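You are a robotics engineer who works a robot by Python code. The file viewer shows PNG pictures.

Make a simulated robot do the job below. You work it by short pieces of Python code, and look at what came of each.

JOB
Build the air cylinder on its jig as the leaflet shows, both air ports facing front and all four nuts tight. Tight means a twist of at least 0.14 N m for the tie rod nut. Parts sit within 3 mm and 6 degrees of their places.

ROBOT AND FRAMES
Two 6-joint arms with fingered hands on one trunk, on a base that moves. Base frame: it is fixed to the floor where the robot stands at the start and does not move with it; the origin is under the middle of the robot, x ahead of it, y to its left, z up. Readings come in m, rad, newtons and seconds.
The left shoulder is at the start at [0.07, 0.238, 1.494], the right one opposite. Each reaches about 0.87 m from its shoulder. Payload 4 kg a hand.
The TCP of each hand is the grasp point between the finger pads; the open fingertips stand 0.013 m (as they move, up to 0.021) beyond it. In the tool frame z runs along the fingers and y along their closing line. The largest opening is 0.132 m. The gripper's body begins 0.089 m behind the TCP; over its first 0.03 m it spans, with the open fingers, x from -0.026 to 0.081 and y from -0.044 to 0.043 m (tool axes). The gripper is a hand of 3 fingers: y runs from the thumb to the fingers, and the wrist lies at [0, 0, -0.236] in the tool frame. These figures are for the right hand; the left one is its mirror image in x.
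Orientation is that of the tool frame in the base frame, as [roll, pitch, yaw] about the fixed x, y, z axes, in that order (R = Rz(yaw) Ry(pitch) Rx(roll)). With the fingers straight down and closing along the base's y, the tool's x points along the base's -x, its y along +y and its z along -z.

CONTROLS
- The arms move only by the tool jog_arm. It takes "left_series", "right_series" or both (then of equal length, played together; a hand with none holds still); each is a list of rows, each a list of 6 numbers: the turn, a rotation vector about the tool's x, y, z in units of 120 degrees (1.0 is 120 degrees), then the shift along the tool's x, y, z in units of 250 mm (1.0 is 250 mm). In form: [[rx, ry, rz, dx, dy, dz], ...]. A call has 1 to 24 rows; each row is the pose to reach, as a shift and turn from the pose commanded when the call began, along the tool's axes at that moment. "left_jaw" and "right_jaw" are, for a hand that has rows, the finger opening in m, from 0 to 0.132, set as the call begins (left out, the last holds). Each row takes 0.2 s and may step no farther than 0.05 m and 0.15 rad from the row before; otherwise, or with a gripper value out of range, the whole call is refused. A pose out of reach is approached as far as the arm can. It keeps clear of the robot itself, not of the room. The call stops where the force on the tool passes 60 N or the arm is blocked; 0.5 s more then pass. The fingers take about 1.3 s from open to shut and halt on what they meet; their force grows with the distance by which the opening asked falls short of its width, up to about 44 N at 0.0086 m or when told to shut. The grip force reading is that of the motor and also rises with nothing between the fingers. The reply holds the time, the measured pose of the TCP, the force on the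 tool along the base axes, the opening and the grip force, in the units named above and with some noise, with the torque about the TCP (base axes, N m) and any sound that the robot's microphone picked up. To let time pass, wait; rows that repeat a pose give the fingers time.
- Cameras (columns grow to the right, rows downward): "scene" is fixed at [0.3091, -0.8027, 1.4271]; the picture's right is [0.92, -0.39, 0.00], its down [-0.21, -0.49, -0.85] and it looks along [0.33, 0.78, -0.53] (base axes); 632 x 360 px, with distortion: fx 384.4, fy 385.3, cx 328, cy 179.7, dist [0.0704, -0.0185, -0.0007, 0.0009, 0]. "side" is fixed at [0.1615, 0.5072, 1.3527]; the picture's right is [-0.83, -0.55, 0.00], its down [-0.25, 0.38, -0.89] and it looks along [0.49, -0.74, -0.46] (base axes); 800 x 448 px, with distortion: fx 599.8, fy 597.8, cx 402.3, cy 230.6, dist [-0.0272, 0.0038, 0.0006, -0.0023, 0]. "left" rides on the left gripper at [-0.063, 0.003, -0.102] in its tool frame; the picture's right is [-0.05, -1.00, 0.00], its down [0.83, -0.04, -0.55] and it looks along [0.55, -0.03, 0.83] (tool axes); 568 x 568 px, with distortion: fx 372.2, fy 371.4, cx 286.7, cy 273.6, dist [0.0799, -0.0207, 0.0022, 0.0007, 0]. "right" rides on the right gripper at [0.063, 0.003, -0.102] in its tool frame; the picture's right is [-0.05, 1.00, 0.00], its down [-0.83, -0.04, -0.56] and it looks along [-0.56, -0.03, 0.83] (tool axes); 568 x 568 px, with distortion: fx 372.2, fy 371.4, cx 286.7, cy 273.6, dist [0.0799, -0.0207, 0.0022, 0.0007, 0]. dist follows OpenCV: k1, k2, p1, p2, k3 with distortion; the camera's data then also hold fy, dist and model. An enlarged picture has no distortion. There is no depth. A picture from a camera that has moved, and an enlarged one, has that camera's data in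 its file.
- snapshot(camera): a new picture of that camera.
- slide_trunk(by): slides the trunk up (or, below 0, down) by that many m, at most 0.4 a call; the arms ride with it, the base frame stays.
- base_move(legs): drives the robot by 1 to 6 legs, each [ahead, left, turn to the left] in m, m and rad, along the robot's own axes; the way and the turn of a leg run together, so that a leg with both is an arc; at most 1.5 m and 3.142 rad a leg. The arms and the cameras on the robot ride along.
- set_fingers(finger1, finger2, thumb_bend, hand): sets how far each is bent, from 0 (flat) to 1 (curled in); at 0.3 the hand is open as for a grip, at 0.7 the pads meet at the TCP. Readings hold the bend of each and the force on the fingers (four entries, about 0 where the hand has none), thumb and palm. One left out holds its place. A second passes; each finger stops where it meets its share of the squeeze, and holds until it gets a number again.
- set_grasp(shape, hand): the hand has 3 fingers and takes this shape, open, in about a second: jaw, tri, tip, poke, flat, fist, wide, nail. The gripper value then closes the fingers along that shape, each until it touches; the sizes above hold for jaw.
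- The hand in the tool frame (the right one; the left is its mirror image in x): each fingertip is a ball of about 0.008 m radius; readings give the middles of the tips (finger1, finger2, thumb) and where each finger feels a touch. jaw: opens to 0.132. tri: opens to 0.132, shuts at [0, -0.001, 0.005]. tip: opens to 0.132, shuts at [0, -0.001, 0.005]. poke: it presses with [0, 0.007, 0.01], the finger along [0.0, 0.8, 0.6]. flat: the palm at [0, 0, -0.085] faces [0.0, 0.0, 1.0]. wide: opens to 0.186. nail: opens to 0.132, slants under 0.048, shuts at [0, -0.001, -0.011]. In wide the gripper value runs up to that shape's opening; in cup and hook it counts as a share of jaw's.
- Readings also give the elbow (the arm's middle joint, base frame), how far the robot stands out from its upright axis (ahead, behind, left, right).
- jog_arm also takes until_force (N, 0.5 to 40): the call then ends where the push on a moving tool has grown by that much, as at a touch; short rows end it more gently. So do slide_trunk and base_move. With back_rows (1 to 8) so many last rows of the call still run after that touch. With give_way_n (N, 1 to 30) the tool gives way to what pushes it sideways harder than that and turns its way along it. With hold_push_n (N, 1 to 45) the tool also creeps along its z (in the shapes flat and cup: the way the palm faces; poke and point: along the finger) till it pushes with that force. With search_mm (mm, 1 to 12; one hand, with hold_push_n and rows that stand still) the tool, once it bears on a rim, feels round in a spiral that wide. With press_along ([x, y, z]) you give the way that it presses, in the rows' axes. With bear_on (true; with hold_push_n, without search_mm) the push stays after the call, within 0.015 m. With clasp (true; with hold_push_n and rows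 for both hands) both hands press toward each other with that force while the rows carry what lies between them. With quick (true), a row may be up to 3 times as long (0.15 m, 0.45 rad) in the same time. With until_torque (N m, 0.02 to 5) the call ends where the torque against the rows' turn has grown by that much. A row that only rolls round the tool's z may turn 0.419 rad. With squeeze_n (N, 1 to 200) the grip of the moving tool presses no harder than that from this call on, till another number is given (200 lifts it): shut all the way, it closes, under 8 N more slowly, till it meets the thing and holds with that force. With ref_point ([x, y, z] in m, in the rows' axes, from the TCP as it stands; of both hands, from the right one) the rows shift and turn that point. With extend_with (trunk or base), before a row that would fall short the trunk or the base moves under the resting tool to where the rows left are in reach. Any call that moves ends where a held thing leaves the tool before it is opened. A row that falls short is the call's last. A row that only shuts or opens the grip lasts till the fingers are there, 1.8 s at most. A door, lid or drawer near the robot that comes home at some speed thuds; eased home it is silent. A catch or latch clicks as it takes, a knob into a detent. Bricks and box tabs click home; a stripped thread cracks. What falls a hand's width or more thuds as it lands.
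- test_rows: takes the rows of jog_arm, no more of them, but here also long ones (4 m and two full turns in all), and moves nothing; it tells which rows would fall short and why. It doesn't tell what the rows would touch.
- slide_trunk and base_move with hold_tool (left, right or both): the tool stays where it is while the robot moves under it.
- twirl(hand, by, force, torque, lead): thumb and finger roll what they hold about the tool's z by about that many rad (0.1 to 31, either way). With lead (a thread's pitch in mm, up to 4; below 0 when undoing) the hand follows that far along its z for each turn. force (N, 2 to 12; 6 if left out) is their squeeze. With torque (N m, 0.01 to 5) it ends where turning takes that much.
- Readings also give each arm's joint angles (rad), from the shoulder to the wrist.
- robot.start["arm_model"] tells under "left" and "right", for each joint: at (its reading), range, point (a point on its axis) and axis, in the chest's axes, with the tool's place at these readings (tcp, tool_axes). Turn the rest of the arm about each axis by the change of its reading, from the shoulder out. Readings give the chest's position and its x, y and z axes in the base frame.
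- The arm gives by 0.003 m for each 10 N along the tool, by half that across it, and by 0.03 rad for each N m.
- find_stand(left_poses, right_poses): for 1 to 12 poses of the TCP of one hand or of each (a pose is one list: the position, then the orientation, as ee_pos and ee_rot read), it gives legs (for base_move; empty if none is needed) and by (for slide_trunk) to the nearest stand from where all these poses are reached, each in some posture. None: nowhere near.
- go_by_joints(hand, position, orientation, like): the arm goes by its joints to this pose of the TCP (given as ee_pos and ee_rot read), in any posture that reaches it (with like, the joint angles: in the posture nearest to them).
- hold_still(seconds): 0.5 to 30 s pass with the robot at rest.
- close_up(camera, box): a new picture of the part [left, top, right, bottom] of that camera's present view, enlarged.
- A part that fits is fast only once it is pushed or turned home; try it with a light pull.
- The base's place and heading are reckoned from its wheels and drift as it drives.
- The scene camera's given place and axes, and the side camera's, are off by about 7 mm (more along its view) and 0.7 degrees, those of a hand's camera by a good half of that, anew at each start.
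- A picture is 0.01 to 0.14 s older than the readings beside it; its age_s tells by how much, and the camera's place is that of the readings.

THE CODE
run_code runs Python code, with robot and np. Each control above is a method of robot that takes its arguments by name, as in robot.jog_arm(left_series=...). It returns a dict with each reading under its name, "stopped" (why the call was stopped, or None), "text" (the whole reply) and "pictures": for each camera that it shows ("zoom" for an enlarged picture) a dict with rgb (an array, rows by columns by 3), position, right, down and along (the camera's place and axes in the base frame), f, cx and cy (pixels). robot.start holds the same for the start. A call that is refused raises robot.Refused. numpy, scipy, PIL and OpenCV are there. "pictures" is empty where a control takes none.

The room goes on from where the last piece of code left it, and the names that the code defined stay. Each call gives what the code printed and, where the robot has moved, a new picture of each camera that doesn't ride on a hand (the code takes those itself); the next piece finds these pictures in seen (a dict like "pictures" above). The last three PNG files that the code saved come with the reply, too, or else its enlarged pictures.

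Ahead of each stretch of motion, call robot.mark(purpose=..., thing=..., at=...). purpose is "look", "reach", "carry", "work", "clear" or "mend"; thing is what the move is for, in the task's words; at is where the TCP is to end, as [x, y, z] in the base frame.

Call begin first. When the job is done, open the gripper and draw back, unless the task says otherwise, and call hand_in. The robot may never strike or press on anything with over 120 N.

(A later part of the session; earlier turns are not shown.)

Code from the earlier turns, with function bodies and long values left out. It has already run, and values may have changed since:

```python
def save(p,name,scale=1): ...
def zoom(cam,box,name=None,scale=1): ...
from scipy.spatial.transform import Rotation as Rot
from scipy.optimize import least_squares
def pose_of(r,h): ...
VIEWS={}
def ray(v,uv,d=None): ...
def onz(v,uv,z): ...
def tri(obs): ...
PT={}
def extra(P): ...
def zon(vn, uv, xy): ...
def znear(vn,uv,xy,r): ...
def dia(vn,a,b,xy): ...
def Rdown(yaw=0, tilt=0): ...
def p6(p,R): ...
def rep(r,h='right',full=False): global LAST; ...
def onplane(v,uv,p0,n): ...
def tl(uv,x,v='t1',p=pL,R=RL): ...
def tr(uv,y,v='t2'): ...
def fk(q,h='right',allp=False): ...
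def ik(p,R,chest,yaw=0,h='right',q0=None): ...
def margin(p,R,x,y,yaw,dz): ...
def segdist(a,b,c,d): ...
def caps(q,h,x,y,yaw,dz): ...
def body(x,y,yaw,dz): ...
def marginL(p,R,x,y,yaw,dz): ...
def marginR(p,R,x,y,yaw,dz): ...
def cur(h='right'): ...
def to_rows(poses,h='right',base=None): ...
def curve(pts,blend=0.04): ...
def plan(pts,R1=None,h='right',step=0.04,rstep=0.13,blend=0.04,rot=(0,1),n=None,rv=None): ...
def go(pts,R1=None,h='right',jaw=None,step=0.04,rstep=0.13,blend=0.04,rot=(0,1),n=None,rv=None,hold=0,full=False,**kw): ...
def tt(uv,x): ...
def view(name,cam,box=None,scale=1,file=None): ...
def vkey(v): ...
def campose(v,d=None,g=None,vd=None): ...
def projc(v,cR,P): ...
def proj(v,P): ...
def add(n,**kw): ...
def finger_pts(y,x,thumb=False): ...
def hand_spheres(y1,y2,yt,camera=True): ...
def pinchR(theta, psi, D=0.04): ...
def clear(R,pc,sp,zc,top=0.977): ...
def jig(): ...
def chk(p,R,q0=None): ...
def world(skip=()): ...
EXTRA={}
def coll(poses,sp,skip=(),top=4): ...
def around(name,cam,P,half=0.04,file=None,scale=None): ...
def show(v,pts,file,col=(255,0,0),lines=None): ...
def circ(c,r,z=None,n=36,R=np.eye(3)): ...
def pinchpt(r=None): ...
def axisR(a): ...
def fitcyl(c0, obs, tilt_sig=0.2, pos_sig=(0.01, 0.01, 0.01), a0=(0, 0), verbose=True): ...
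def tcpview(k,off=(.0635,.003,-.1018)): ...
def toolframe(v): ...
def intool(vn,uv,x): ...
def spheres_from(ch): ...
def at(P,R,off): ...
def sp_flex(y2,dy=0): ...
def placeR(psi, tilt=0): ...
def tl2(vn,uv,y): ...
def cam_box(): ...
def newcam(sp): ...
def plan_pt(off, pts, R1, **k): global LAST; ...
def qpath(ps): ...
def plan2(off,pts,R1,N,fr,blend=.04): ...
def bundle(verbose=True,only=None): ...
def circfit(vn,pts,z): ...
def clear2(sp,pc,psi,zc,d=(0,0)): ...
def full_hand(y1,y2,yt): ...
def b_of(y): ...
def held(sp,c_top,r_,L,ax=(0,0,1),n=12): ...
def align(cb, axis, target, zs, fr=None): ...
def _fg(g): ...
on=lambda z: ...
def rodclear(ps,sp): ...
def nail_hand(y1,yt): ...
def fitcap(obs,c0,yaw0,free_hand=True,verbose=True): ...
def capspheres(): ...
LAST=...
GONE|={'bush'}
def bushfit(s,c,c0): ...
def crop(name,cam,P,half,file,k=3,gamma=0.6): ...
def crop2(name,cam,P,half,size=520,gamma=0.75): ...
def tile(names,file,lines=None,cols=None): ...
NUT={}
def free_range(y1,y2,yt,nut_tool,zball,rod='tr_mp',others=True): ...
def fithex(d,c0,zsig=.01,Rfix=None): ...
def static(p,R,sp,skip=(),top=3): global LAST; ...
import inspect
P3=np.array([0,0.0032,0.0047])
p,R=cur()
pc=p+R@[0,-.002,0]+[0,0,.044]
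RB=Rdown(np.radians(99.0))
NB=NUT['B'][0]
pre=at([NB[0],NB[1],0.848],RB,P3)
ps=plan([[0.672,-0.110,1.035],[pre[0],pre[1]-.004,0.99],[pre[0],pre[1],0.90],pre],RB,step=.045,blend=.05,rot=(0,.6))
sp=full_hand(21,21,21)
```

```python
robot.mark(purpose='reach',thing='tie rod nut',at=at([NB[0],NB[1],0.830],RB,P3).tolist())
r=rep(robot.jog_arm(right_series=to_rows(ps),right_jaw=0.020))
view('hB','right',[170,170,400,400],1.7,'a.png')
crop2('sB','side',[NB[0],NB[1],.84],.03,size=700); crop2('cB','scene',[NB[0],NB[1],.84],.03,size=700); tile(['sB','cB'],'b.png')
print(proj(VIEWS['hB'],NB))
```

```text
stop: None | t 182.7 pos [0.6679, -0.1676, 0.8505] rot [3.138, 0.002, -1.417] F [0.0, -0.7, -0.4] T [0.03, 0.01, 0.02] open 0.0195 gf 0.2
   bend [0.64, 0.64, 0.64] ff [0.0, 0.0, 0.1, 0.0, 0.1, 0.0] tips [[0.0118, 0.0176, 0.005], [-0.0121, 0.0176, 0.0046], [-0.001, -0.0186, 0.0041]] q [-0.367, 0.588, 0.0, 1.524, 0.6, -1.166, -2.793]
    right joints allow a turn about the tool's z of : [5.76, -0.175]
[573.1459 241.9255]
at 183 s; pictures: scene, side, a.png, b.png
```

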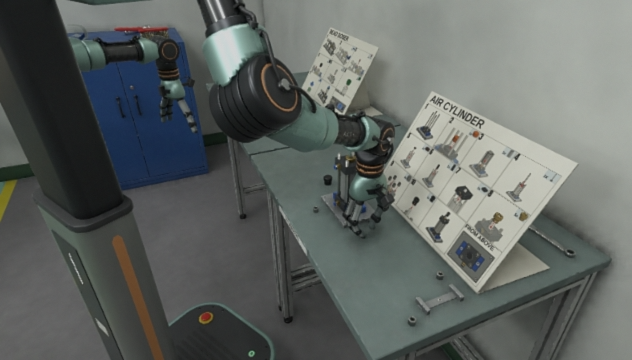

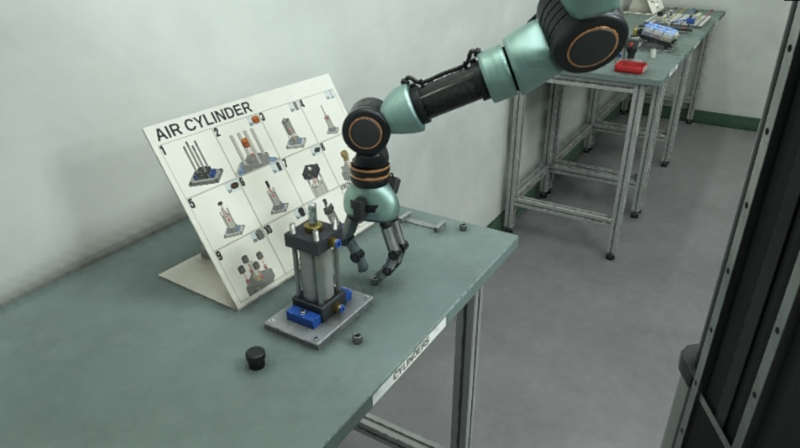

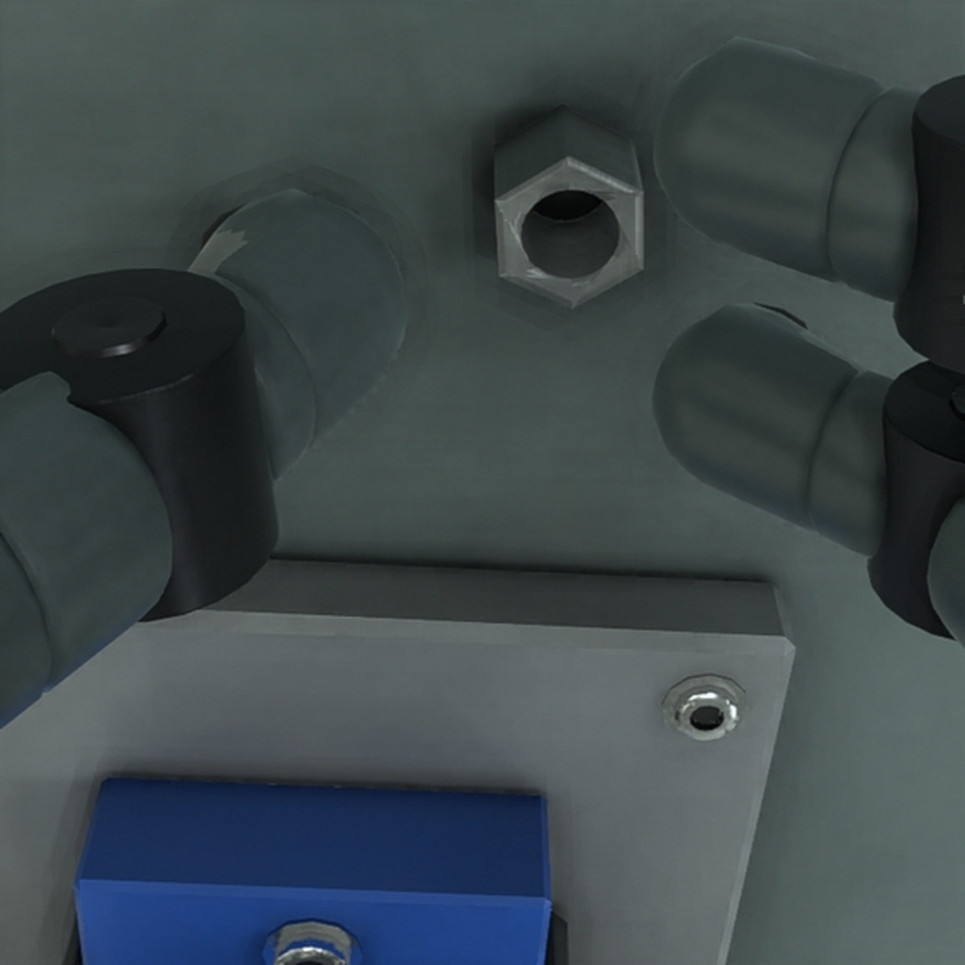

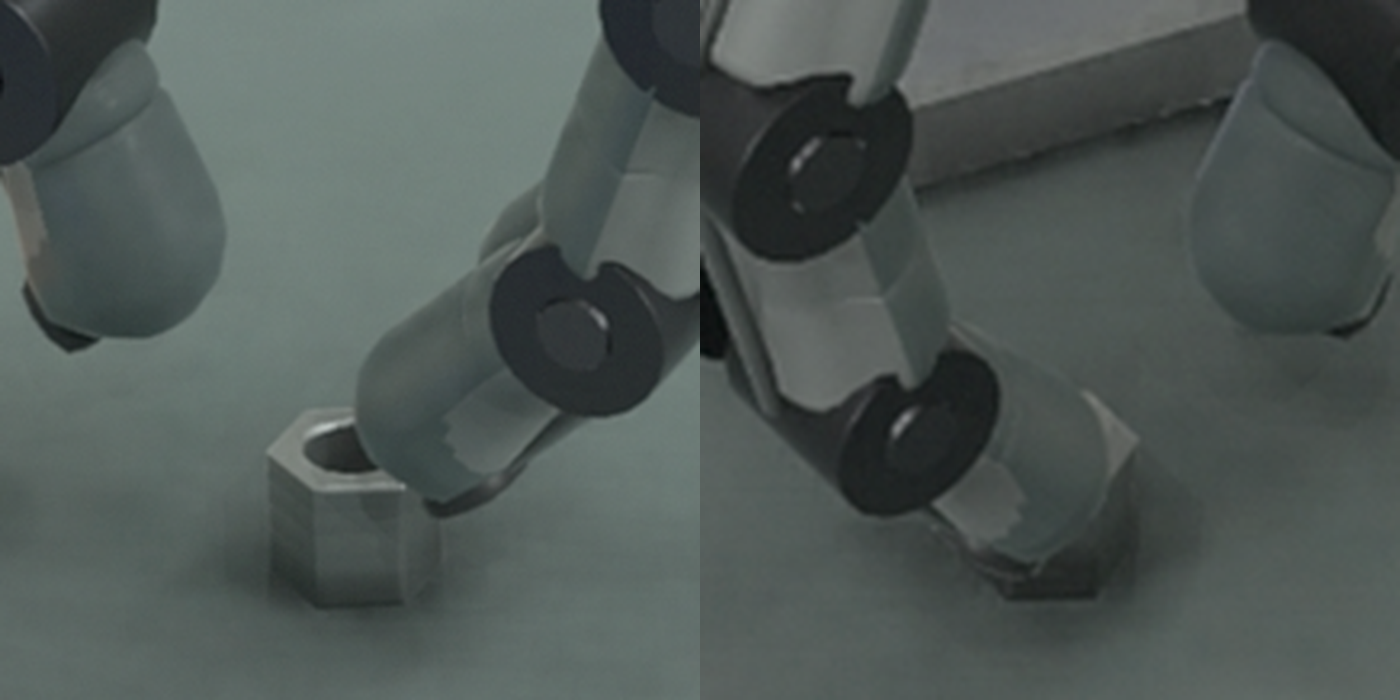

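```python
c,a,Rr,e=fithex({'hB':[(568,156),(641,192),(644,269),(573,307),(498,272),(495,195)]},NB,zsig=.01,Rfix=.00755)
print(c,np.degrees(a),Rr,e)
c2,a,Rr,e=fithex({'hB':[(568,156),(641,192),(644,269),(573,307),(498,272),(495,195)],'sB':[(267,455),(312,490),(303,410)]},NB,zsig=.01)
print(c2,np.degrees(a),Rr,e)
p,R=cur(); print(R.T@(c-p),R.T@(c2-p),R.T@(NB-p))
tips=np.array(LAST['right_fingertips'])
show('hB',[p+R@t for t in tips],'a.png',lines=[circ(p+R@t,.008) for t in tips])
show('sB',[p+R@t for t in tips],'b.png'); show('cB',[p+R@t for t in tips],'c.png')
```

```text
[ 0.6633 -0.1672  0.8298] 38.23776624320396 0.007549951243427701 1.2721216555404862
[ 0.6634 -0.1672  0.8301] 38.47076360956556 0.007594767295460595 1.8811076226338563
[-0.0011  0.0045  0.0207] [-0.001   0.0043  0.0204] [-0.0016  0.0047  0.0199]
at 183 s; pictures: a.png, b.png, c.png
```

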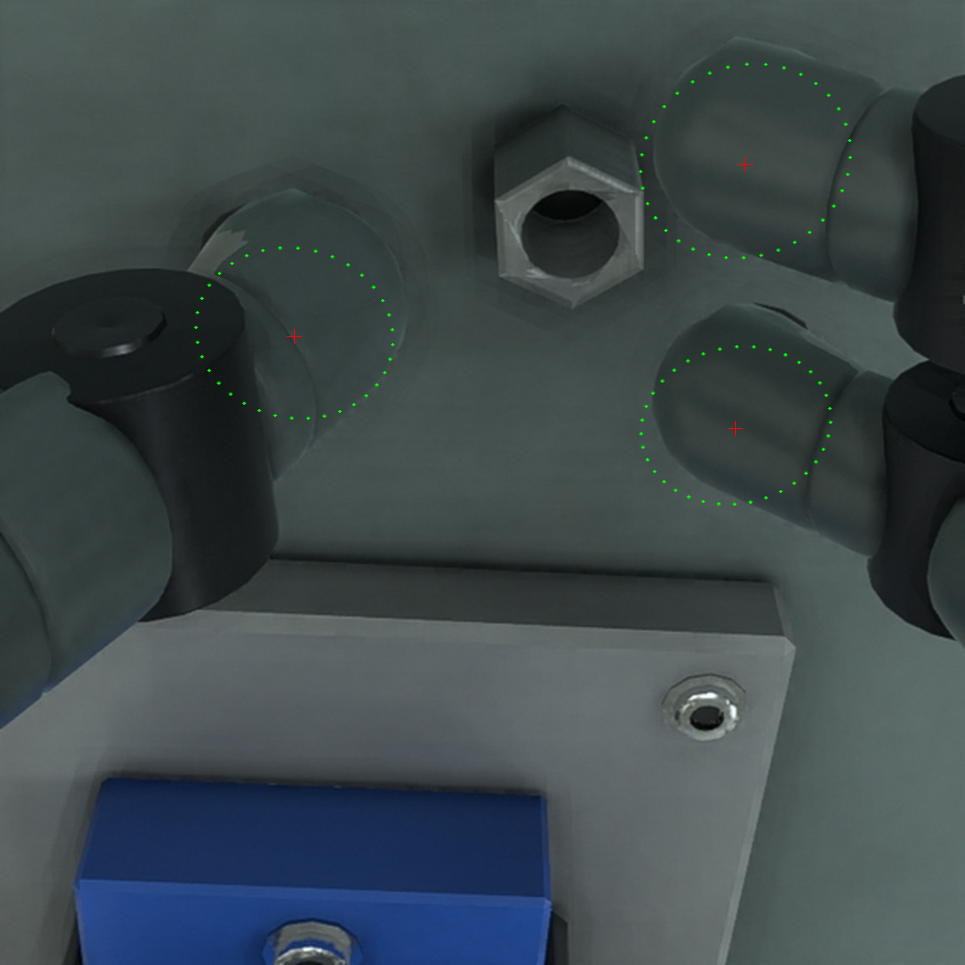

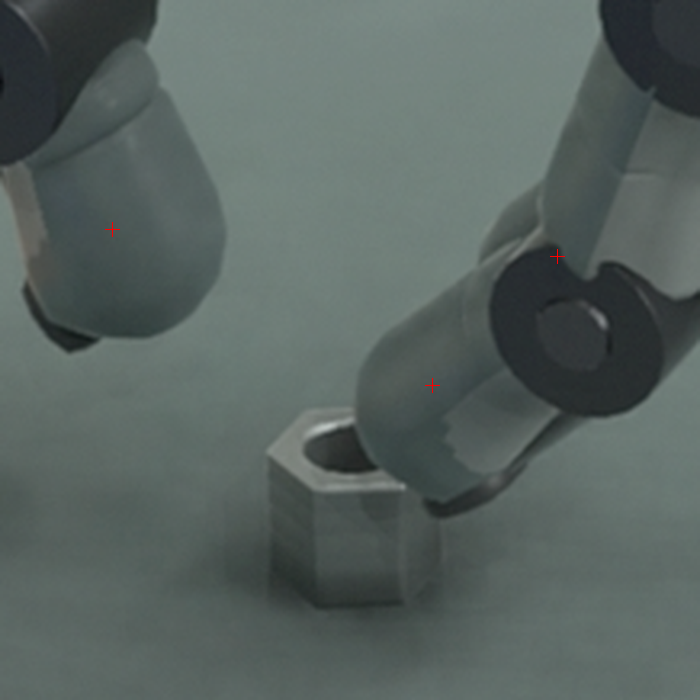

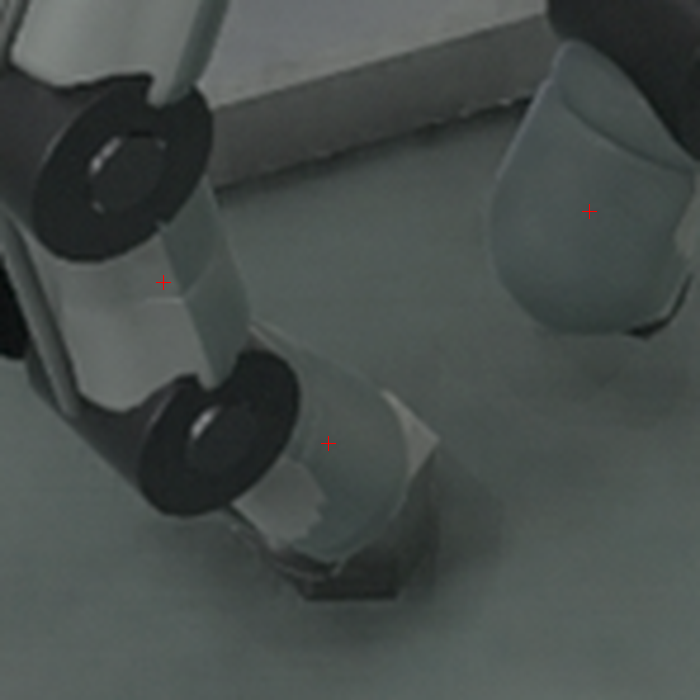

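```python
def mv(rows,**kw):
    # rows: (rx,ry,rz in deg, dx,dy,dz in mm), tool axes
    rs=[[float(r[0])/120,float(r[1])/120,float(r[2])/120,float(r[3])/250,float(r[4])/250,float(r[5])/250] for r in rows]
    if 'jaw' in kw: kw['right_jaw']=float(kw.pop('jaw'))
    return rep(robot.jog_arm(right_series=rs,**kw))
r=mv([(0,0,0,-1.1,1.3,6),(0,0,0,-1.1,1.3,11),(0,0,0,-1.1,1.3,14),(0,0,0,-1.1,1.3,16),(0,0,0,-1.1,1.3,18),(0,0,0,-1.1,1.3,20)],until_force=2.5)
view('hB2','right',[170,170,400,400],1.7,'a.png')
crop2('sB','side',[NB[0],NB[1],.83],.03,size=700); crop2('cB','scene',[NB[0],NB[1],.83],.03,size=700); tile(['sB','cB'],'b.png')
```

```text
stop: stopped in row 6 (right hand): the force on the tool changed by as much as was asked; the commanded pose now lies on the row's line, as far along as the tool got | t 184.4 pos [0.6656, -0.1657, 0.8342] rot [3.14, 0.0, -1.418] F [-1.2, -0.2, 1.9] T [0.02, 0.03, -0.04] open 0.0196 gf 0.1
   bend [0.64, 0.64, 0.64] ff [0.1, 0.9, 0.0, 0.1, 0.7, 0.0] tips [[0.0118, 0.0176, 0.005], [-0.0121, 0.0176, 0.0046], [-0.001, -0.0186, 0.0041]] q [-0.342, 0.548, 0.0, 1.464, 0.571, -1.138, -2.824]
    right_touch : [None, [-0.0101, 0.017, 0.014], [0.0002, -0.021, 0.014]]
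    right joints allow a turn about the tool's z of : [5.76, -0.175]
    stopped in row 6 (right hand) : the force on the tool changed by as much as was asked; the commanded pose now lies on the row's line, as far along as the tool got
at 184 s; pictures: scene, side, a.png, b.png
```

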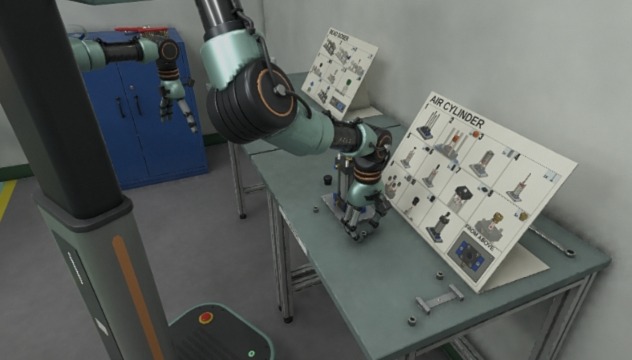

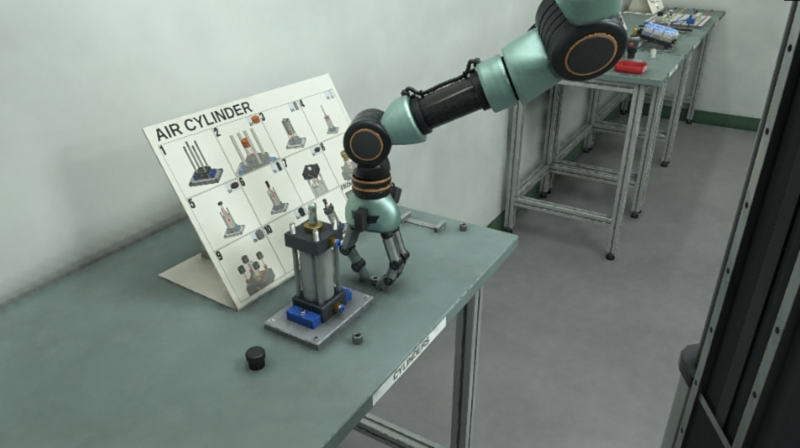

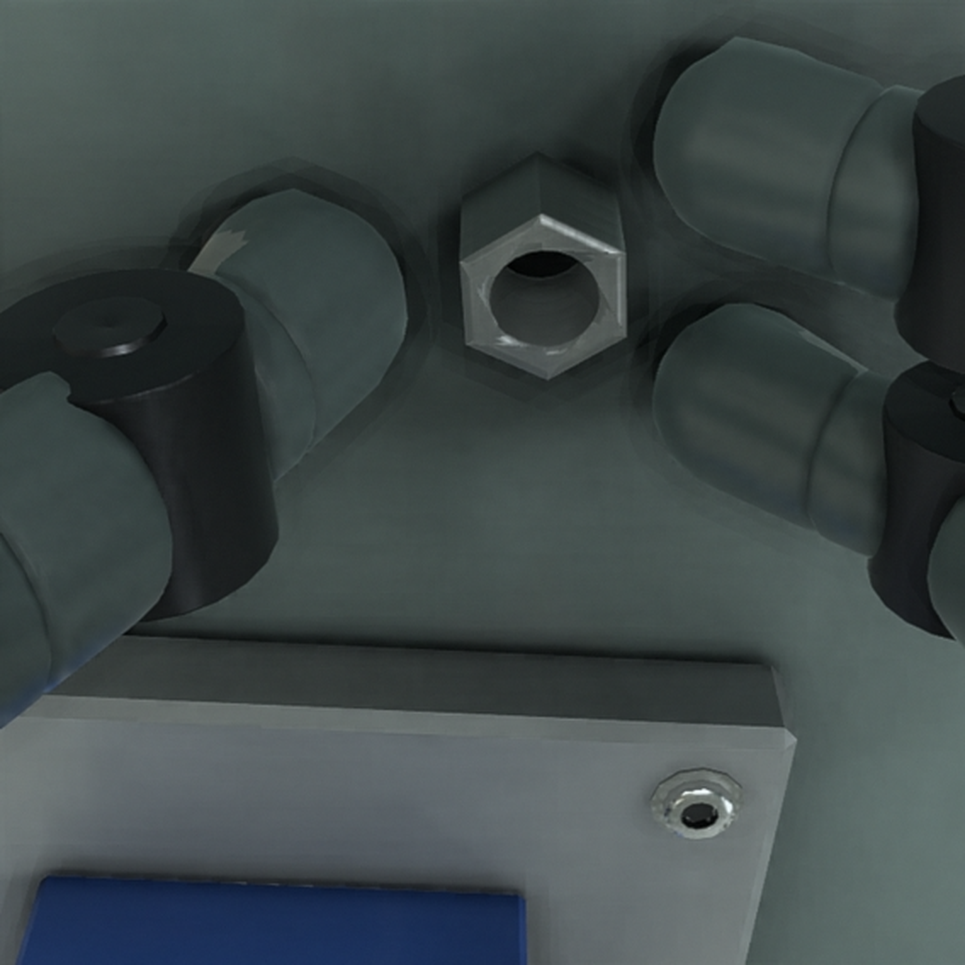

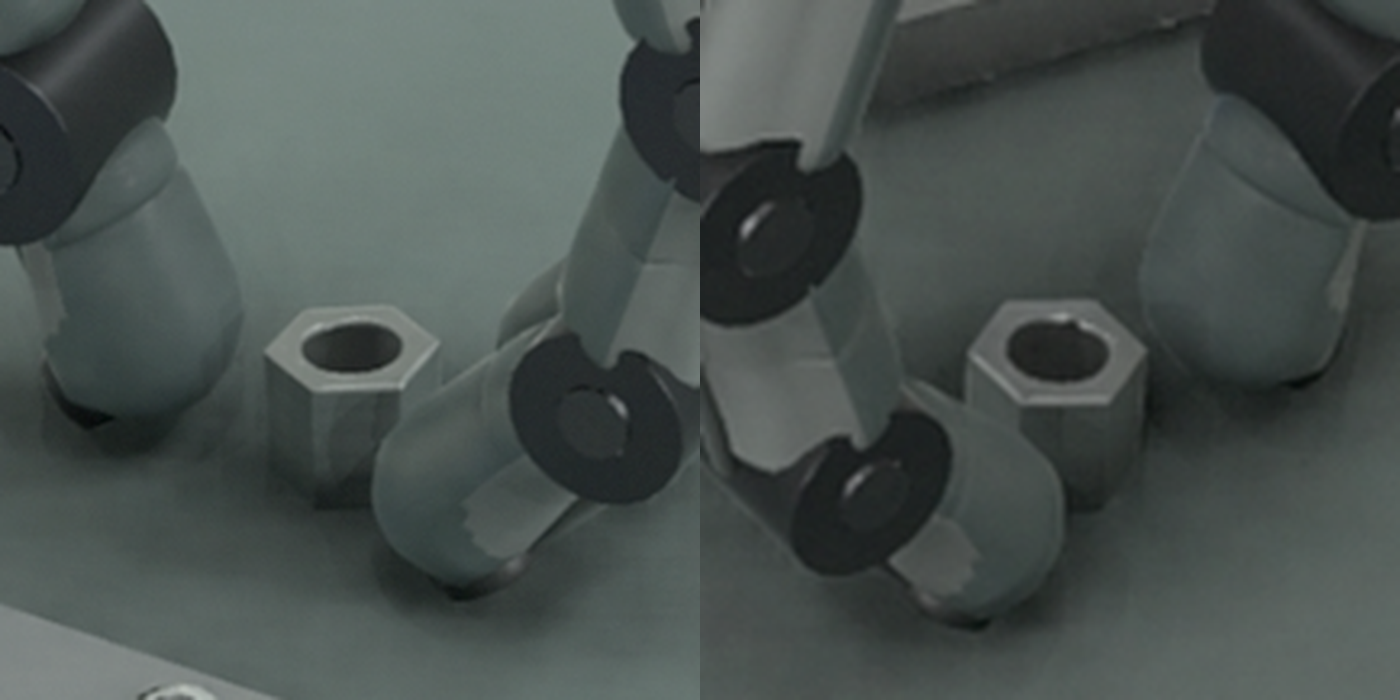

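```python
r=mv([(0,0,0,0,0,0)]*2,jaw=0.0,squeeze_n=8,hold_push_n=2)
view('hB3','right',[170,170,400,400],1.7,'a.png')
```

```text
stop: None | t 185.7 pos [0.6657, -0.1655, 0.8343] rot [3.14, 0.0, -1.418] F [0.2, -0.3, 1.5] T [-0.01, -0.03, 0.01] open 0.0022 gf 8.2
   bend [0.69, 0.7, 0.69] ff [3.1, 3.0, 0.0, 0.0, 6.2, 0.0] tips [[0.0122, 0.0088, 0.0057], [-0.012, 0.0079, 0.005], [-0.0005, -0.0098, 0.0034]] q [-0.342, 0.548, 0.0, 1.464, 0.571, -1.138, -2.824]
    left_mean force : [0.21, 0.33, -0.17]
    right_mean force : [0.31, -0.22, 2.09]
    right_touch : [[0.0062, 0.0062, 0.0042], [-0.0058, 0.0054, 0.0055], [0.0002, -0.0037, 0.0059]]
    right joints allow a turn about the tool's z of : [5.76, -0.175]
at 186 s; pictures: scene, side, a.png
```

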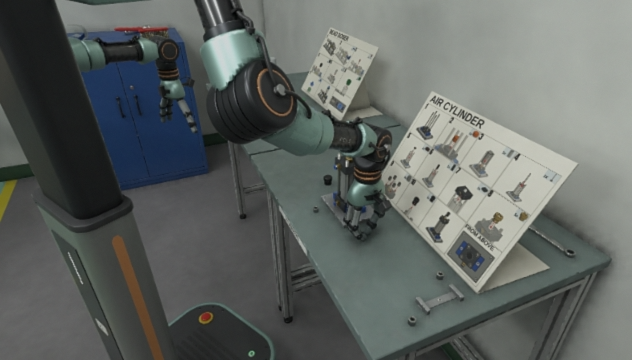

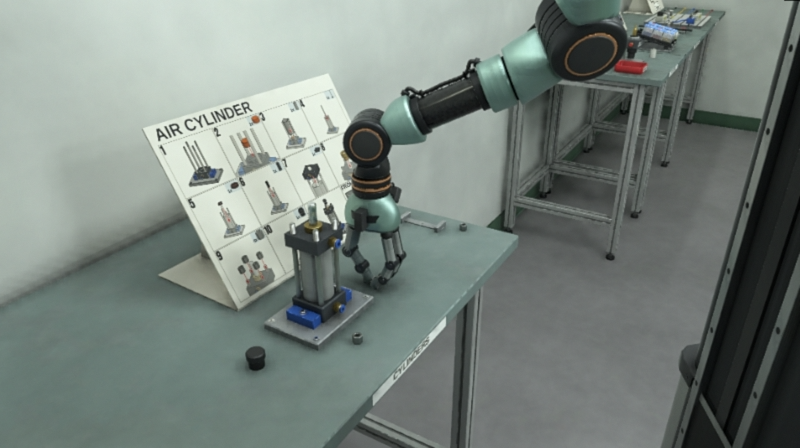

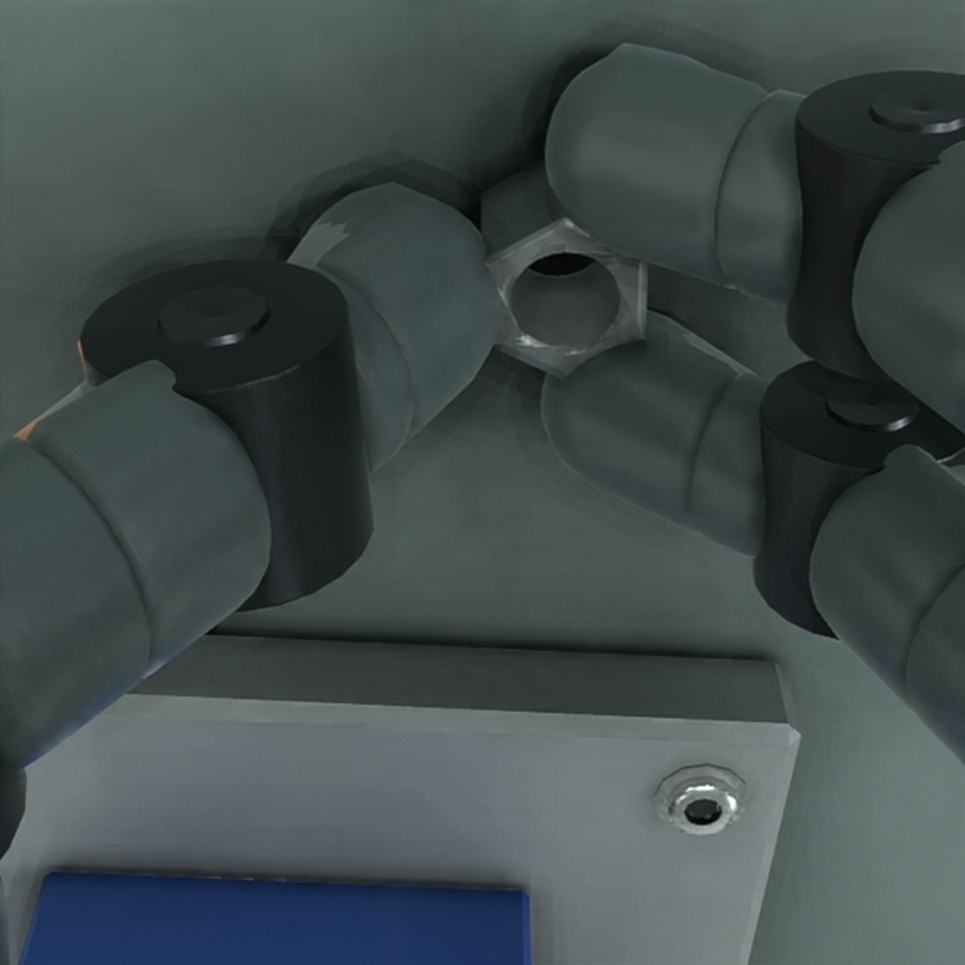

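```python
GONE.add('nutB')
p,R=cur()
NT=np.array([0.0001,0.0027,0.0035])   # nut top centre in tool
NBOT=NT+[0,0,.0118]
sp=held(full_hand(8.8,8,9.8),NT,.0075,.0118)
T=PT['tr_mm']
R1=Rdown(np.radians(98.5))
tgt=at(T+[0,0,.005],R1,NBOT)
ps=[(p+[0,0,.008],R),(p+[0,0,.020],R)]
L0=LAST; LAST=dict(LAST,right_ee_pos=ps[-1][0])
ps+=plan([[p[0],p[1]+.002,0.97],[tgt[0],-0.125,1.008],[tgt[0],tgt[1]-.012,1.004],tgt],R1,step=.04,blend=.04); LAST=L0
coll(ps,sp,top=6); qpath(ps); print(len(ps),tgt)
for q_ in ps: print(q_[0].round(4))
```

```text
clearance [('prodJ', (3.5, 'th', 9)), ('tr_mm', (5.1, 'held', 9)), ('bushJ', (15.6, 'held', 9)), ('capJ', (20.2, 'held', 9)), ('tr_pm', (20.9, 'th', 9)), ('tr_mp', (22.3, 'f2', 9))]
q min [-0.53  0.56  0.    1.49  0.57 -1.66 -2.81  0.  ] max [-0.3   0.99  0.    2.06  0.84 -1.16 -2.38  0.  ] max step [0.1  0.18 0.   0.12 0.13 0.16 0.11 0.  ]
10 [ 0.6628 -0.0696  0.9996]
[ 0.6657 -0.1655  0.8423]
[ 0.6657 -0.1655  0.8543]
[ 0.6657 -0.1653  0.868 ]
[ 0.6657 -0.1648  0.8955]
[ 0.6657 -0.1642  0.9299]
[ 0.6654 -0.1592  0.9637]
[ 0.664  -0.1408  0.9922]
[ 0.6628 -0.1101  1.0061]
[ 0.6628 -0.0829  1.0032]
[ 0.6628 -0.0696  0.9996]
at 186 s; pictures: none, as the robot has not moved
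```

```python
R1=Rdown(np.radians(91))
tgt=at(T+[0,0,.005],R1,NBOT)
ps=[(p+[0,0,.008],R),(p+[0,0,.020],R)]
L0=LAST; LAST=dict(LAST,right_ee_pos=ps[-1][0])
ps+=plan([[p[0],p[1]+.002,0.97],[tgt[0],-0.125,1.008],[tgt[0],tgt[1]-.012,1.004],tgt],R1,step=.04,blend=.04); LAST=L0
coll(ps,sp,top=4)
robot.mark(purpose='carry',thing='tie rod nut',at=at(T,R1,NBOT).tolist())
r=rep(robot.jog_arm(right_series=to_rows(ps)))
view('h1','right',[170,170,400,400],1.7,'a.png')
crop2('s1','side',T+[0,0,.005],.022,size=800); crop2('c1','scene',T+[0,0,.005],.022,size=800); tile(['s1','c1'],'b.png')
```

```text
clearance [('tr_mm', (5.1, 'held', 9)), ('prodJ', (6.4, 'th', 9)), ('bushJ', (15.7, 'held', 9)), ('capJ', (20.2, 'held', 9))]
stop: None | t 188.2 pos [0.6618, -0.0714, 0.9984] rot [-3.14, 0.002, -1.55] F [0.3, 0.0, 0.2] T [0.0, -0.04, -0.02] open 0.0026 gf 8.1
   bend [0.69, 0.7, 0.69] ff [5.1, 4.1, 0.0, 0.0, 6.8, 0.0] tips [[0.0122, 0.0088, 0.0057], [-0.012, 0.0079, 0.005], [0.0006, -0.0092, 0.003]] q [-0.321, 0.613, 0.0, 2.047, 0.578, -1.644, -2.365]
    right_touch : [[0.0072, 0.0062, 0.0051], [-0.0058, 0.0055, 0.0048], [-0.0005, -0.0019, 0.004]]
    right joints allow a turn about the tool's z of : [5.236, -0.524]
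at 188 s; pictures: scene, side, a.png, b.png
```

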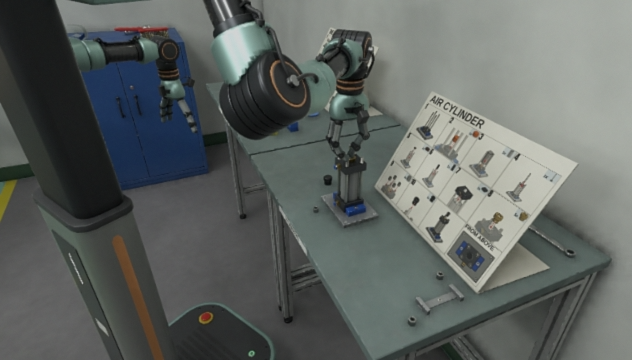

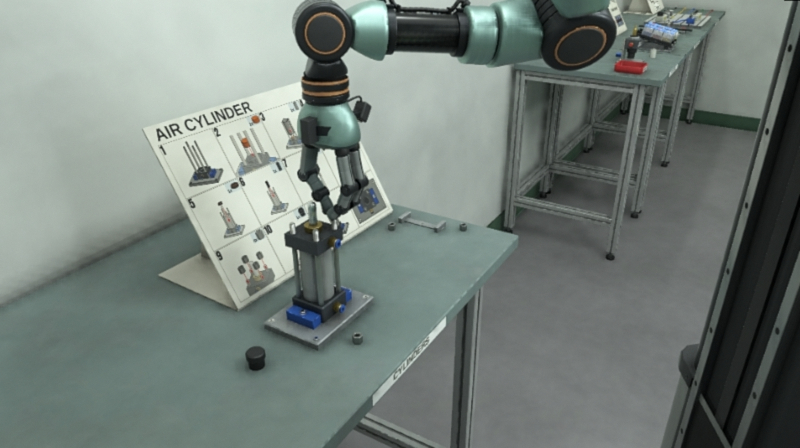

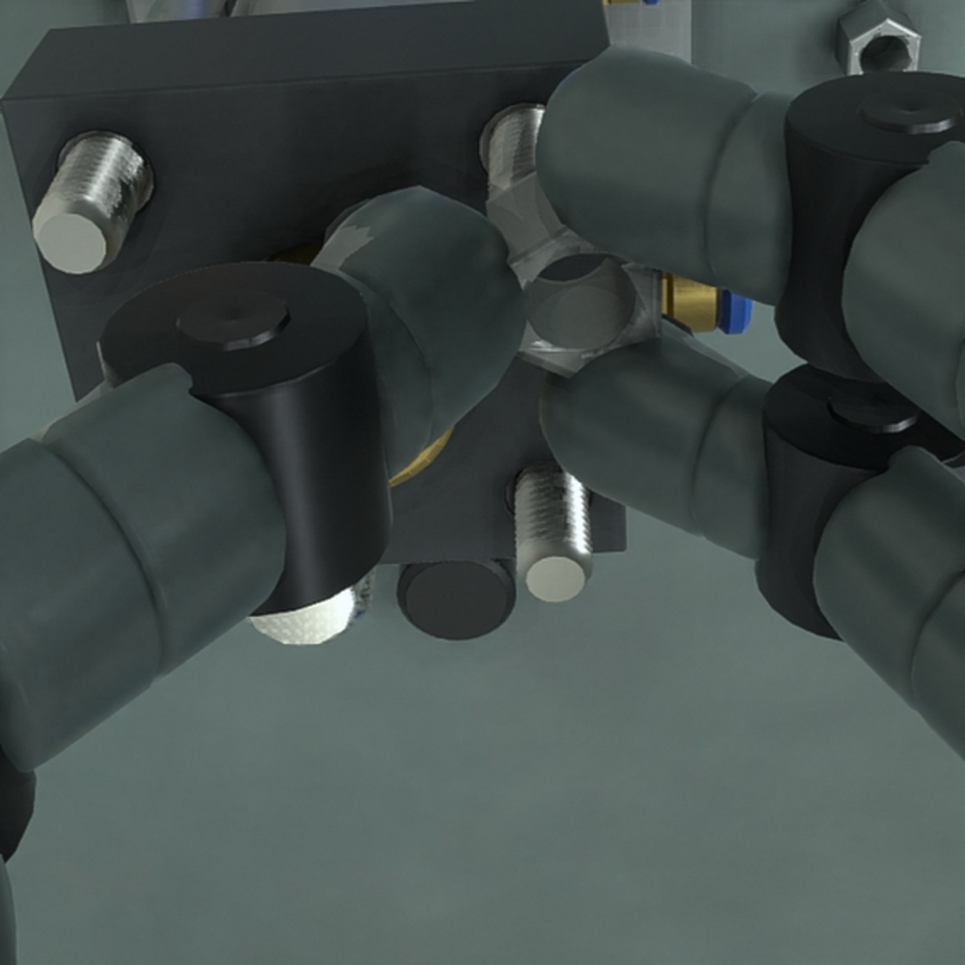

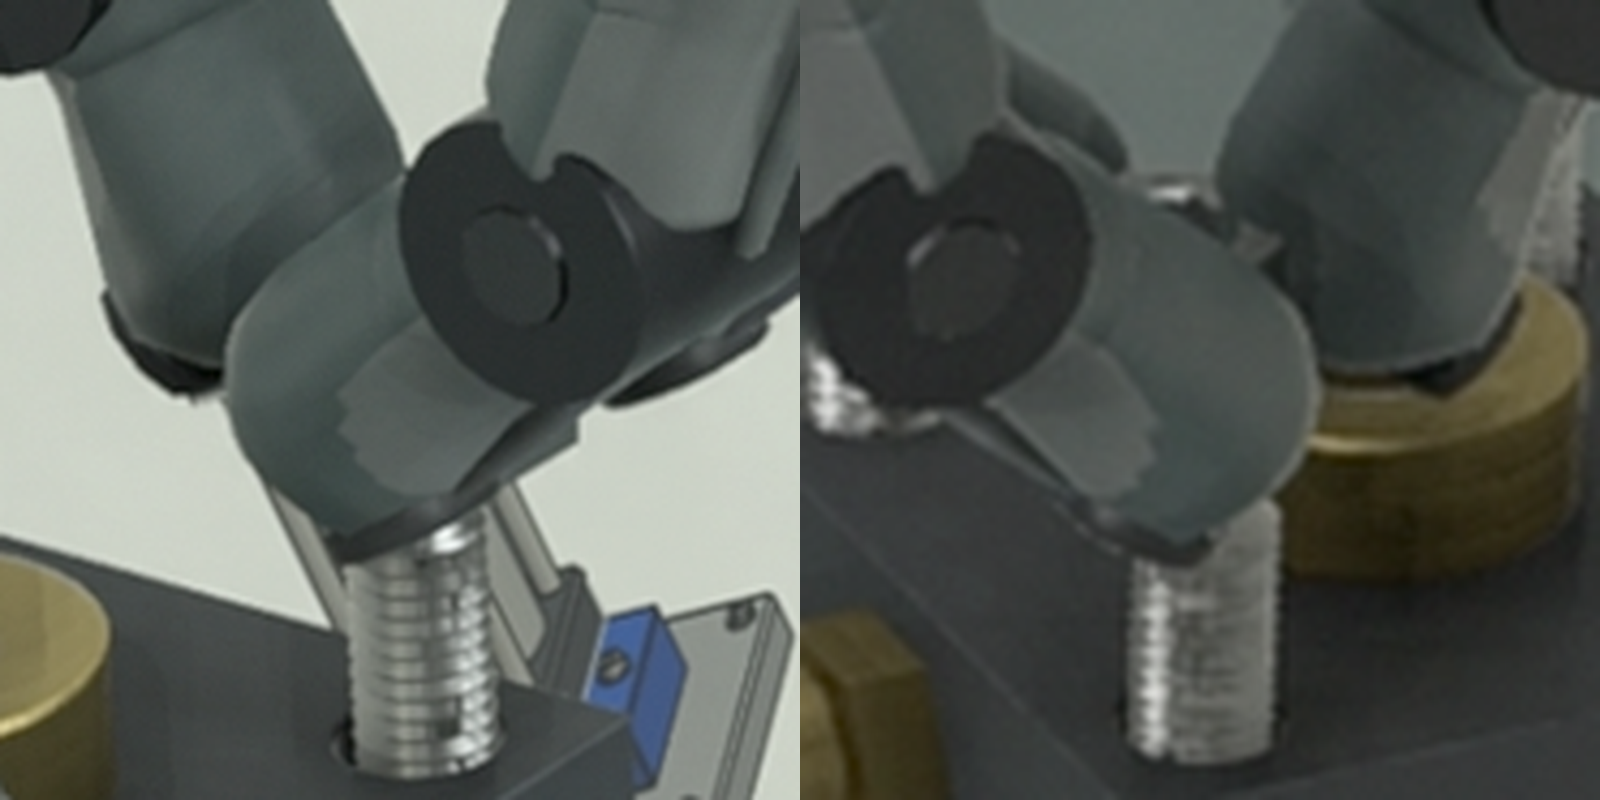

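```python
v=view('h1z','right',[270,190,340,280],1.0)
w=dict(v); w['rgb']=(255*(np.asarray(v['rgb'])/255.)**0.6).astype('uint8'); w['scale']=1.9; VIEWS['h1z']=w
p,R=cur()
L=[circ(PT[k],.0032) for k in('tr_mm','tr_pm','tr_mp')]+[circ(np.r_[PT[k][:2],.9641],.0047) for k in('tr_mm','tr_pm','tr_mp')]
show('h1',[],'a.png',lines=L)
show('h1z',[],'b.png')
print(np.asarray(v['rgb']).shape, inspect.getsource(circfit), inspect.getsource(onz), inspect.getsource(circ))
for k,uv in (('tr_pm',(72,243)),('tr_mp',(555,578))): print(k,onz(VIEWS['h1'],uv,.9792)-PT[k], proj(VIEWS['h1'],PT[k]))
```

```text
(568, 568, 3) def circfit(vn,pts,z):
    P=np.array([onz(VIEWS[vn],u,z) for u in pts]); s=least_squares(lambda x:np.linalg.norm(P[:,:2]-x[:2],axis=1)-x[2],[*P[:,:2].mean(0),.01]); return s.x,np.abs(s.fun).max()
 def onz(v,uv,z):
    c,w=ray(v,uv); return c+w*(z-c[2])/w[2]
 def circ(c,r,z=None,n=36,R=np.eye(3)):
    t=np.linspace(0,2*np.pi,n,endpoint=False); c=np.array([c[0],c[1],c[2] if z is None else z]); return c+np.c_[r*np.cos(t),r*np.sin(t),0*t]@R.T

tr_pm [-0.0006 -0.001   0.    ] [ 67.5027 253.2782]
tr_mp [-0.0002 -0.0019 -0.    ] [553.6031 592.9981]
at 188 s; pictures: a.png, b.png
```

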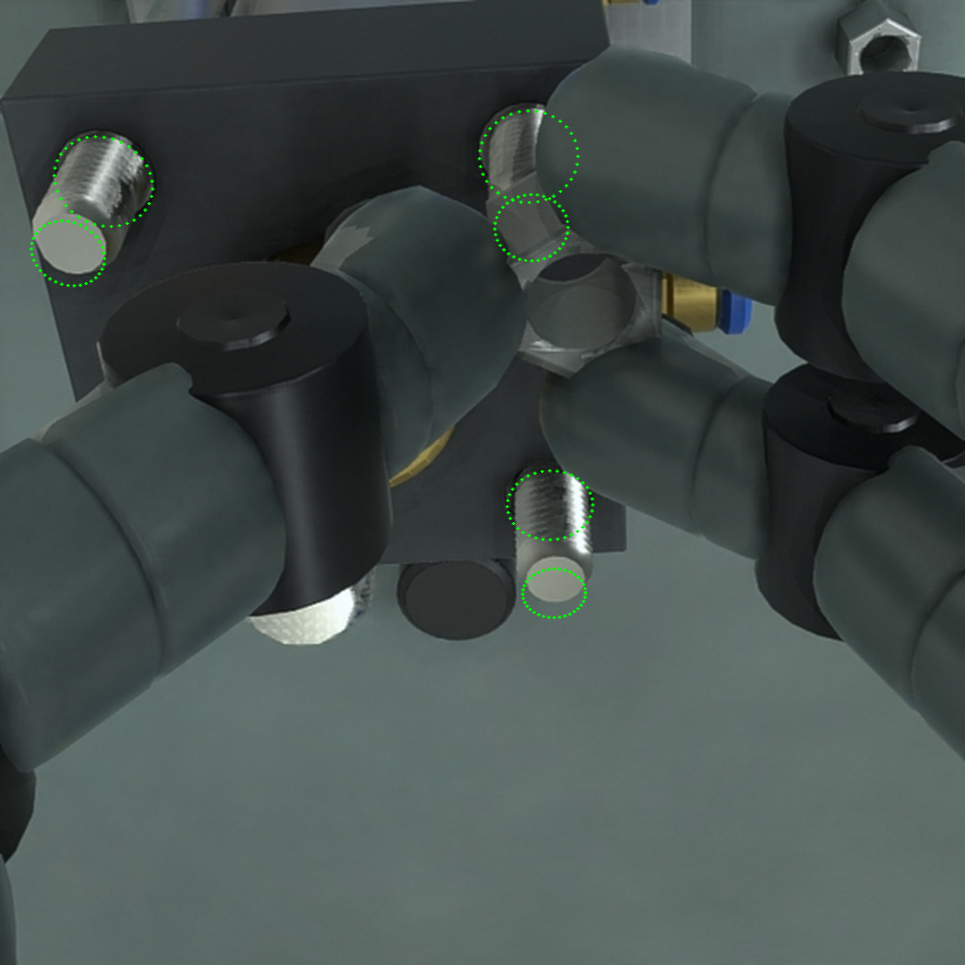

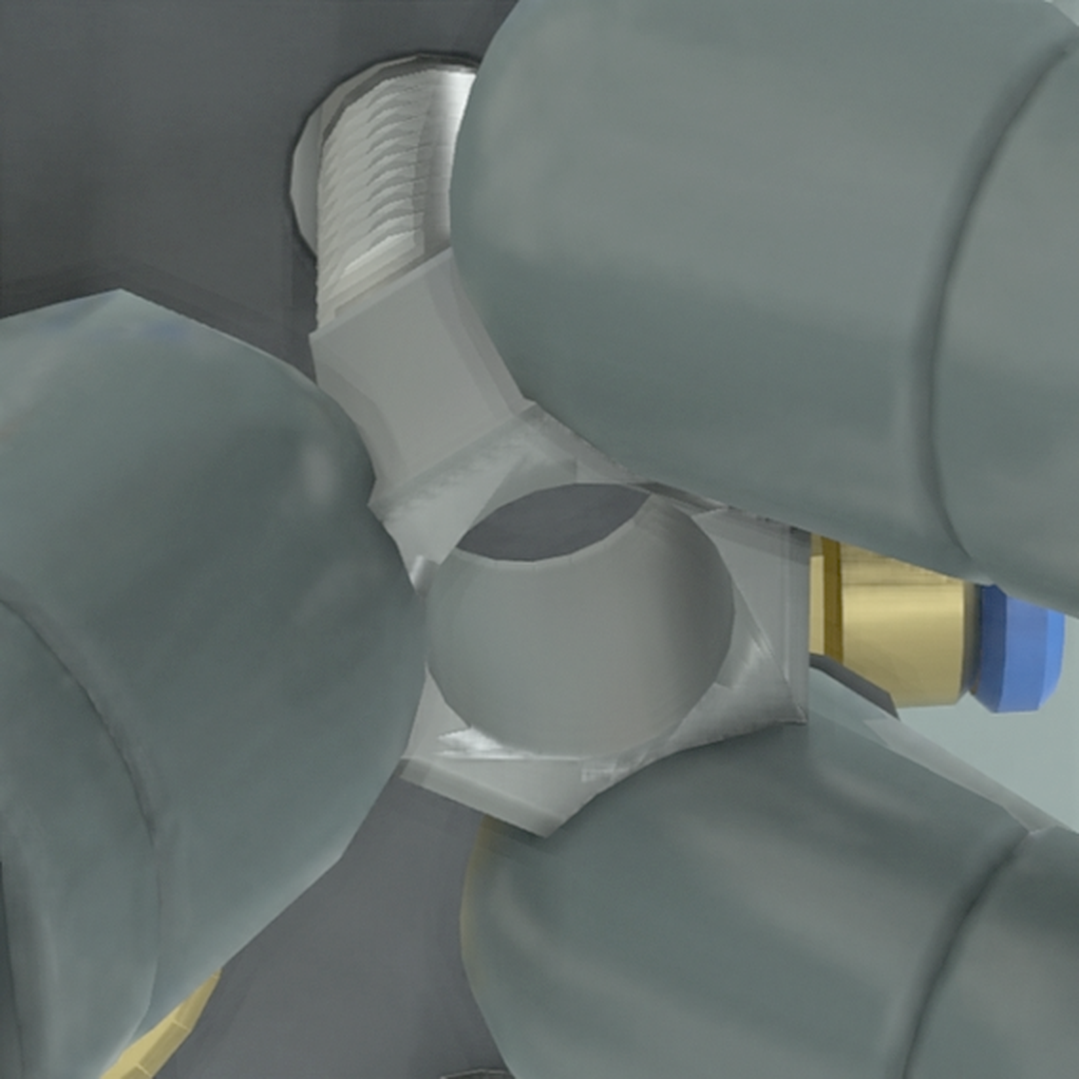

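```python
def nutcurves(c,Rn,Rb=.0043,H=.0118,Rc=.00755):
    t=np.linspace(0,1,40)[:,None]; V=np.array([[Rc*np.cos(k*np.pi/3),Rc*np.sin(k*np.pi/3),0] for k in range(7)])
    hexa=np.vstack([V[k]+(V[k+1]-V[k])*t for k in range(6)]); a=np.linspace(0,2*np.pi,240); bo=np.c_[Rb*np.cos(a),Rb*np.sin(a),0*a]
    f=lambda P:P@Rn.T+c
    return dict(ht=f(hexa),hb=f(hexa+[0,0,H]),bt=f(bo),bb=f(bo+[0,0,H]),vb=f(V[:6]+[0,0,H]),vt=f(V[:6]))
def fitnut(vn,obs,c0=None,a0=0.,Rb=None,H=.0118,prior=None):
    v=VIEWS[vn]; pT,RT_=toolframe(v); c0=NT if c0 is None else c0
    def f(x):
        C=nutcurves(x[:3],Rot.from_rotvec([x[3],x[4],0]).as_matrix()@Rot.from_euler('z',x[5]).as_matrix(),x[6],H); out=[]
        for k,pts in obs.items():
            Uv=proj(v,C[k]@RT_.T+pT)
            for u in pts:
                d=np.linalg.norm(Uv-u,axis=1); j=d.argmin()
                if k[0]=='v': out+=list(Uv[j]-u); continue
                j0,j1=max(j-1,0),min(j+1,len(Uv)-1); tt=Uv[j1]-Uv[j0]; tt/=np.linalg.norm(tt)+1e-9; out.append(np.cross(tt,Uv[j]-u))
        return np.r_[out,(x[2]-c0[2])/(prior or .0005),0 if Rb is None else (x[6]-Rb)/1e-5]
    s=least_squares(f,[*c0,0,0,a0,.0043],x_scale=[1e-3]*3+[.05]*3+[1e-3],diff_step=None)
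    x=s.x; Rn=Rot.from_rotvec([x[3],x[4],0]).as_matrix()@Rot.from_euler('z',x[5]).as_matrix()
    print('top',(x[:3]*1000).round(2),'tilt',np.degrees(x[3:6]).round(1),'bore',round(x[6]*1000,2),'bottom',((x[:3]+Rn@[0,0,H])*1000).round(2),'rms',np.sqrt(np.mean(s.fun**2)).round(2))
    C=nutcurves(x[:3],Rn,x[6],H)
    return x[:3],Rn,[C[k][::4]@RT_.T+pT for k in('ht','hb','bt','bb')]
# reference: the nut standing on the bench, before the grip
c_,Rn_,Ls=fitnut('hB2',dict(vt=[(540,213),(626,252),(627,339),(548,379),(466,347),(460,263)],vb=[(537,153),(461,195),(620,188)],bt=[(490,298),(599,297),(544,250),(546,346)],bb=[(541,277),(510,264),(577,263)]),prior=.002)
c1,Rn1,Ls1=fitnut('h1z',dict(ht=[(370,505),(450,452),(530,400),(403,765),(480,803),(545,835),(810,560),(809,700)],hb=[(330,322),(450,250)],vb=[(310,335)],bt=[(425,625),(735,605),(590,483),(585,758),(470,530),(680,725),(470,722),(690,515)],bb=[(460,548),(530,562),(600,540),(645,500)]),c0=c_)
show('h1z',[],'a.png',lines=Ls1); show('hB2',[],'b.png',lines=Ls)
```

```text
top [1.01 0.39 2.88] tilt [-0.7  0.4 -0.8] bore 4.29 bottom [ 1.1   0.53 14.68] rms 1.24
top [0.22 3.35 3.67] tilt [4.6 0.3 0.5] bore 4.41 bottom [ 0.27  2.41 15.44] rms 2.73
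at 188 s; pictures: a.png, b.png
```

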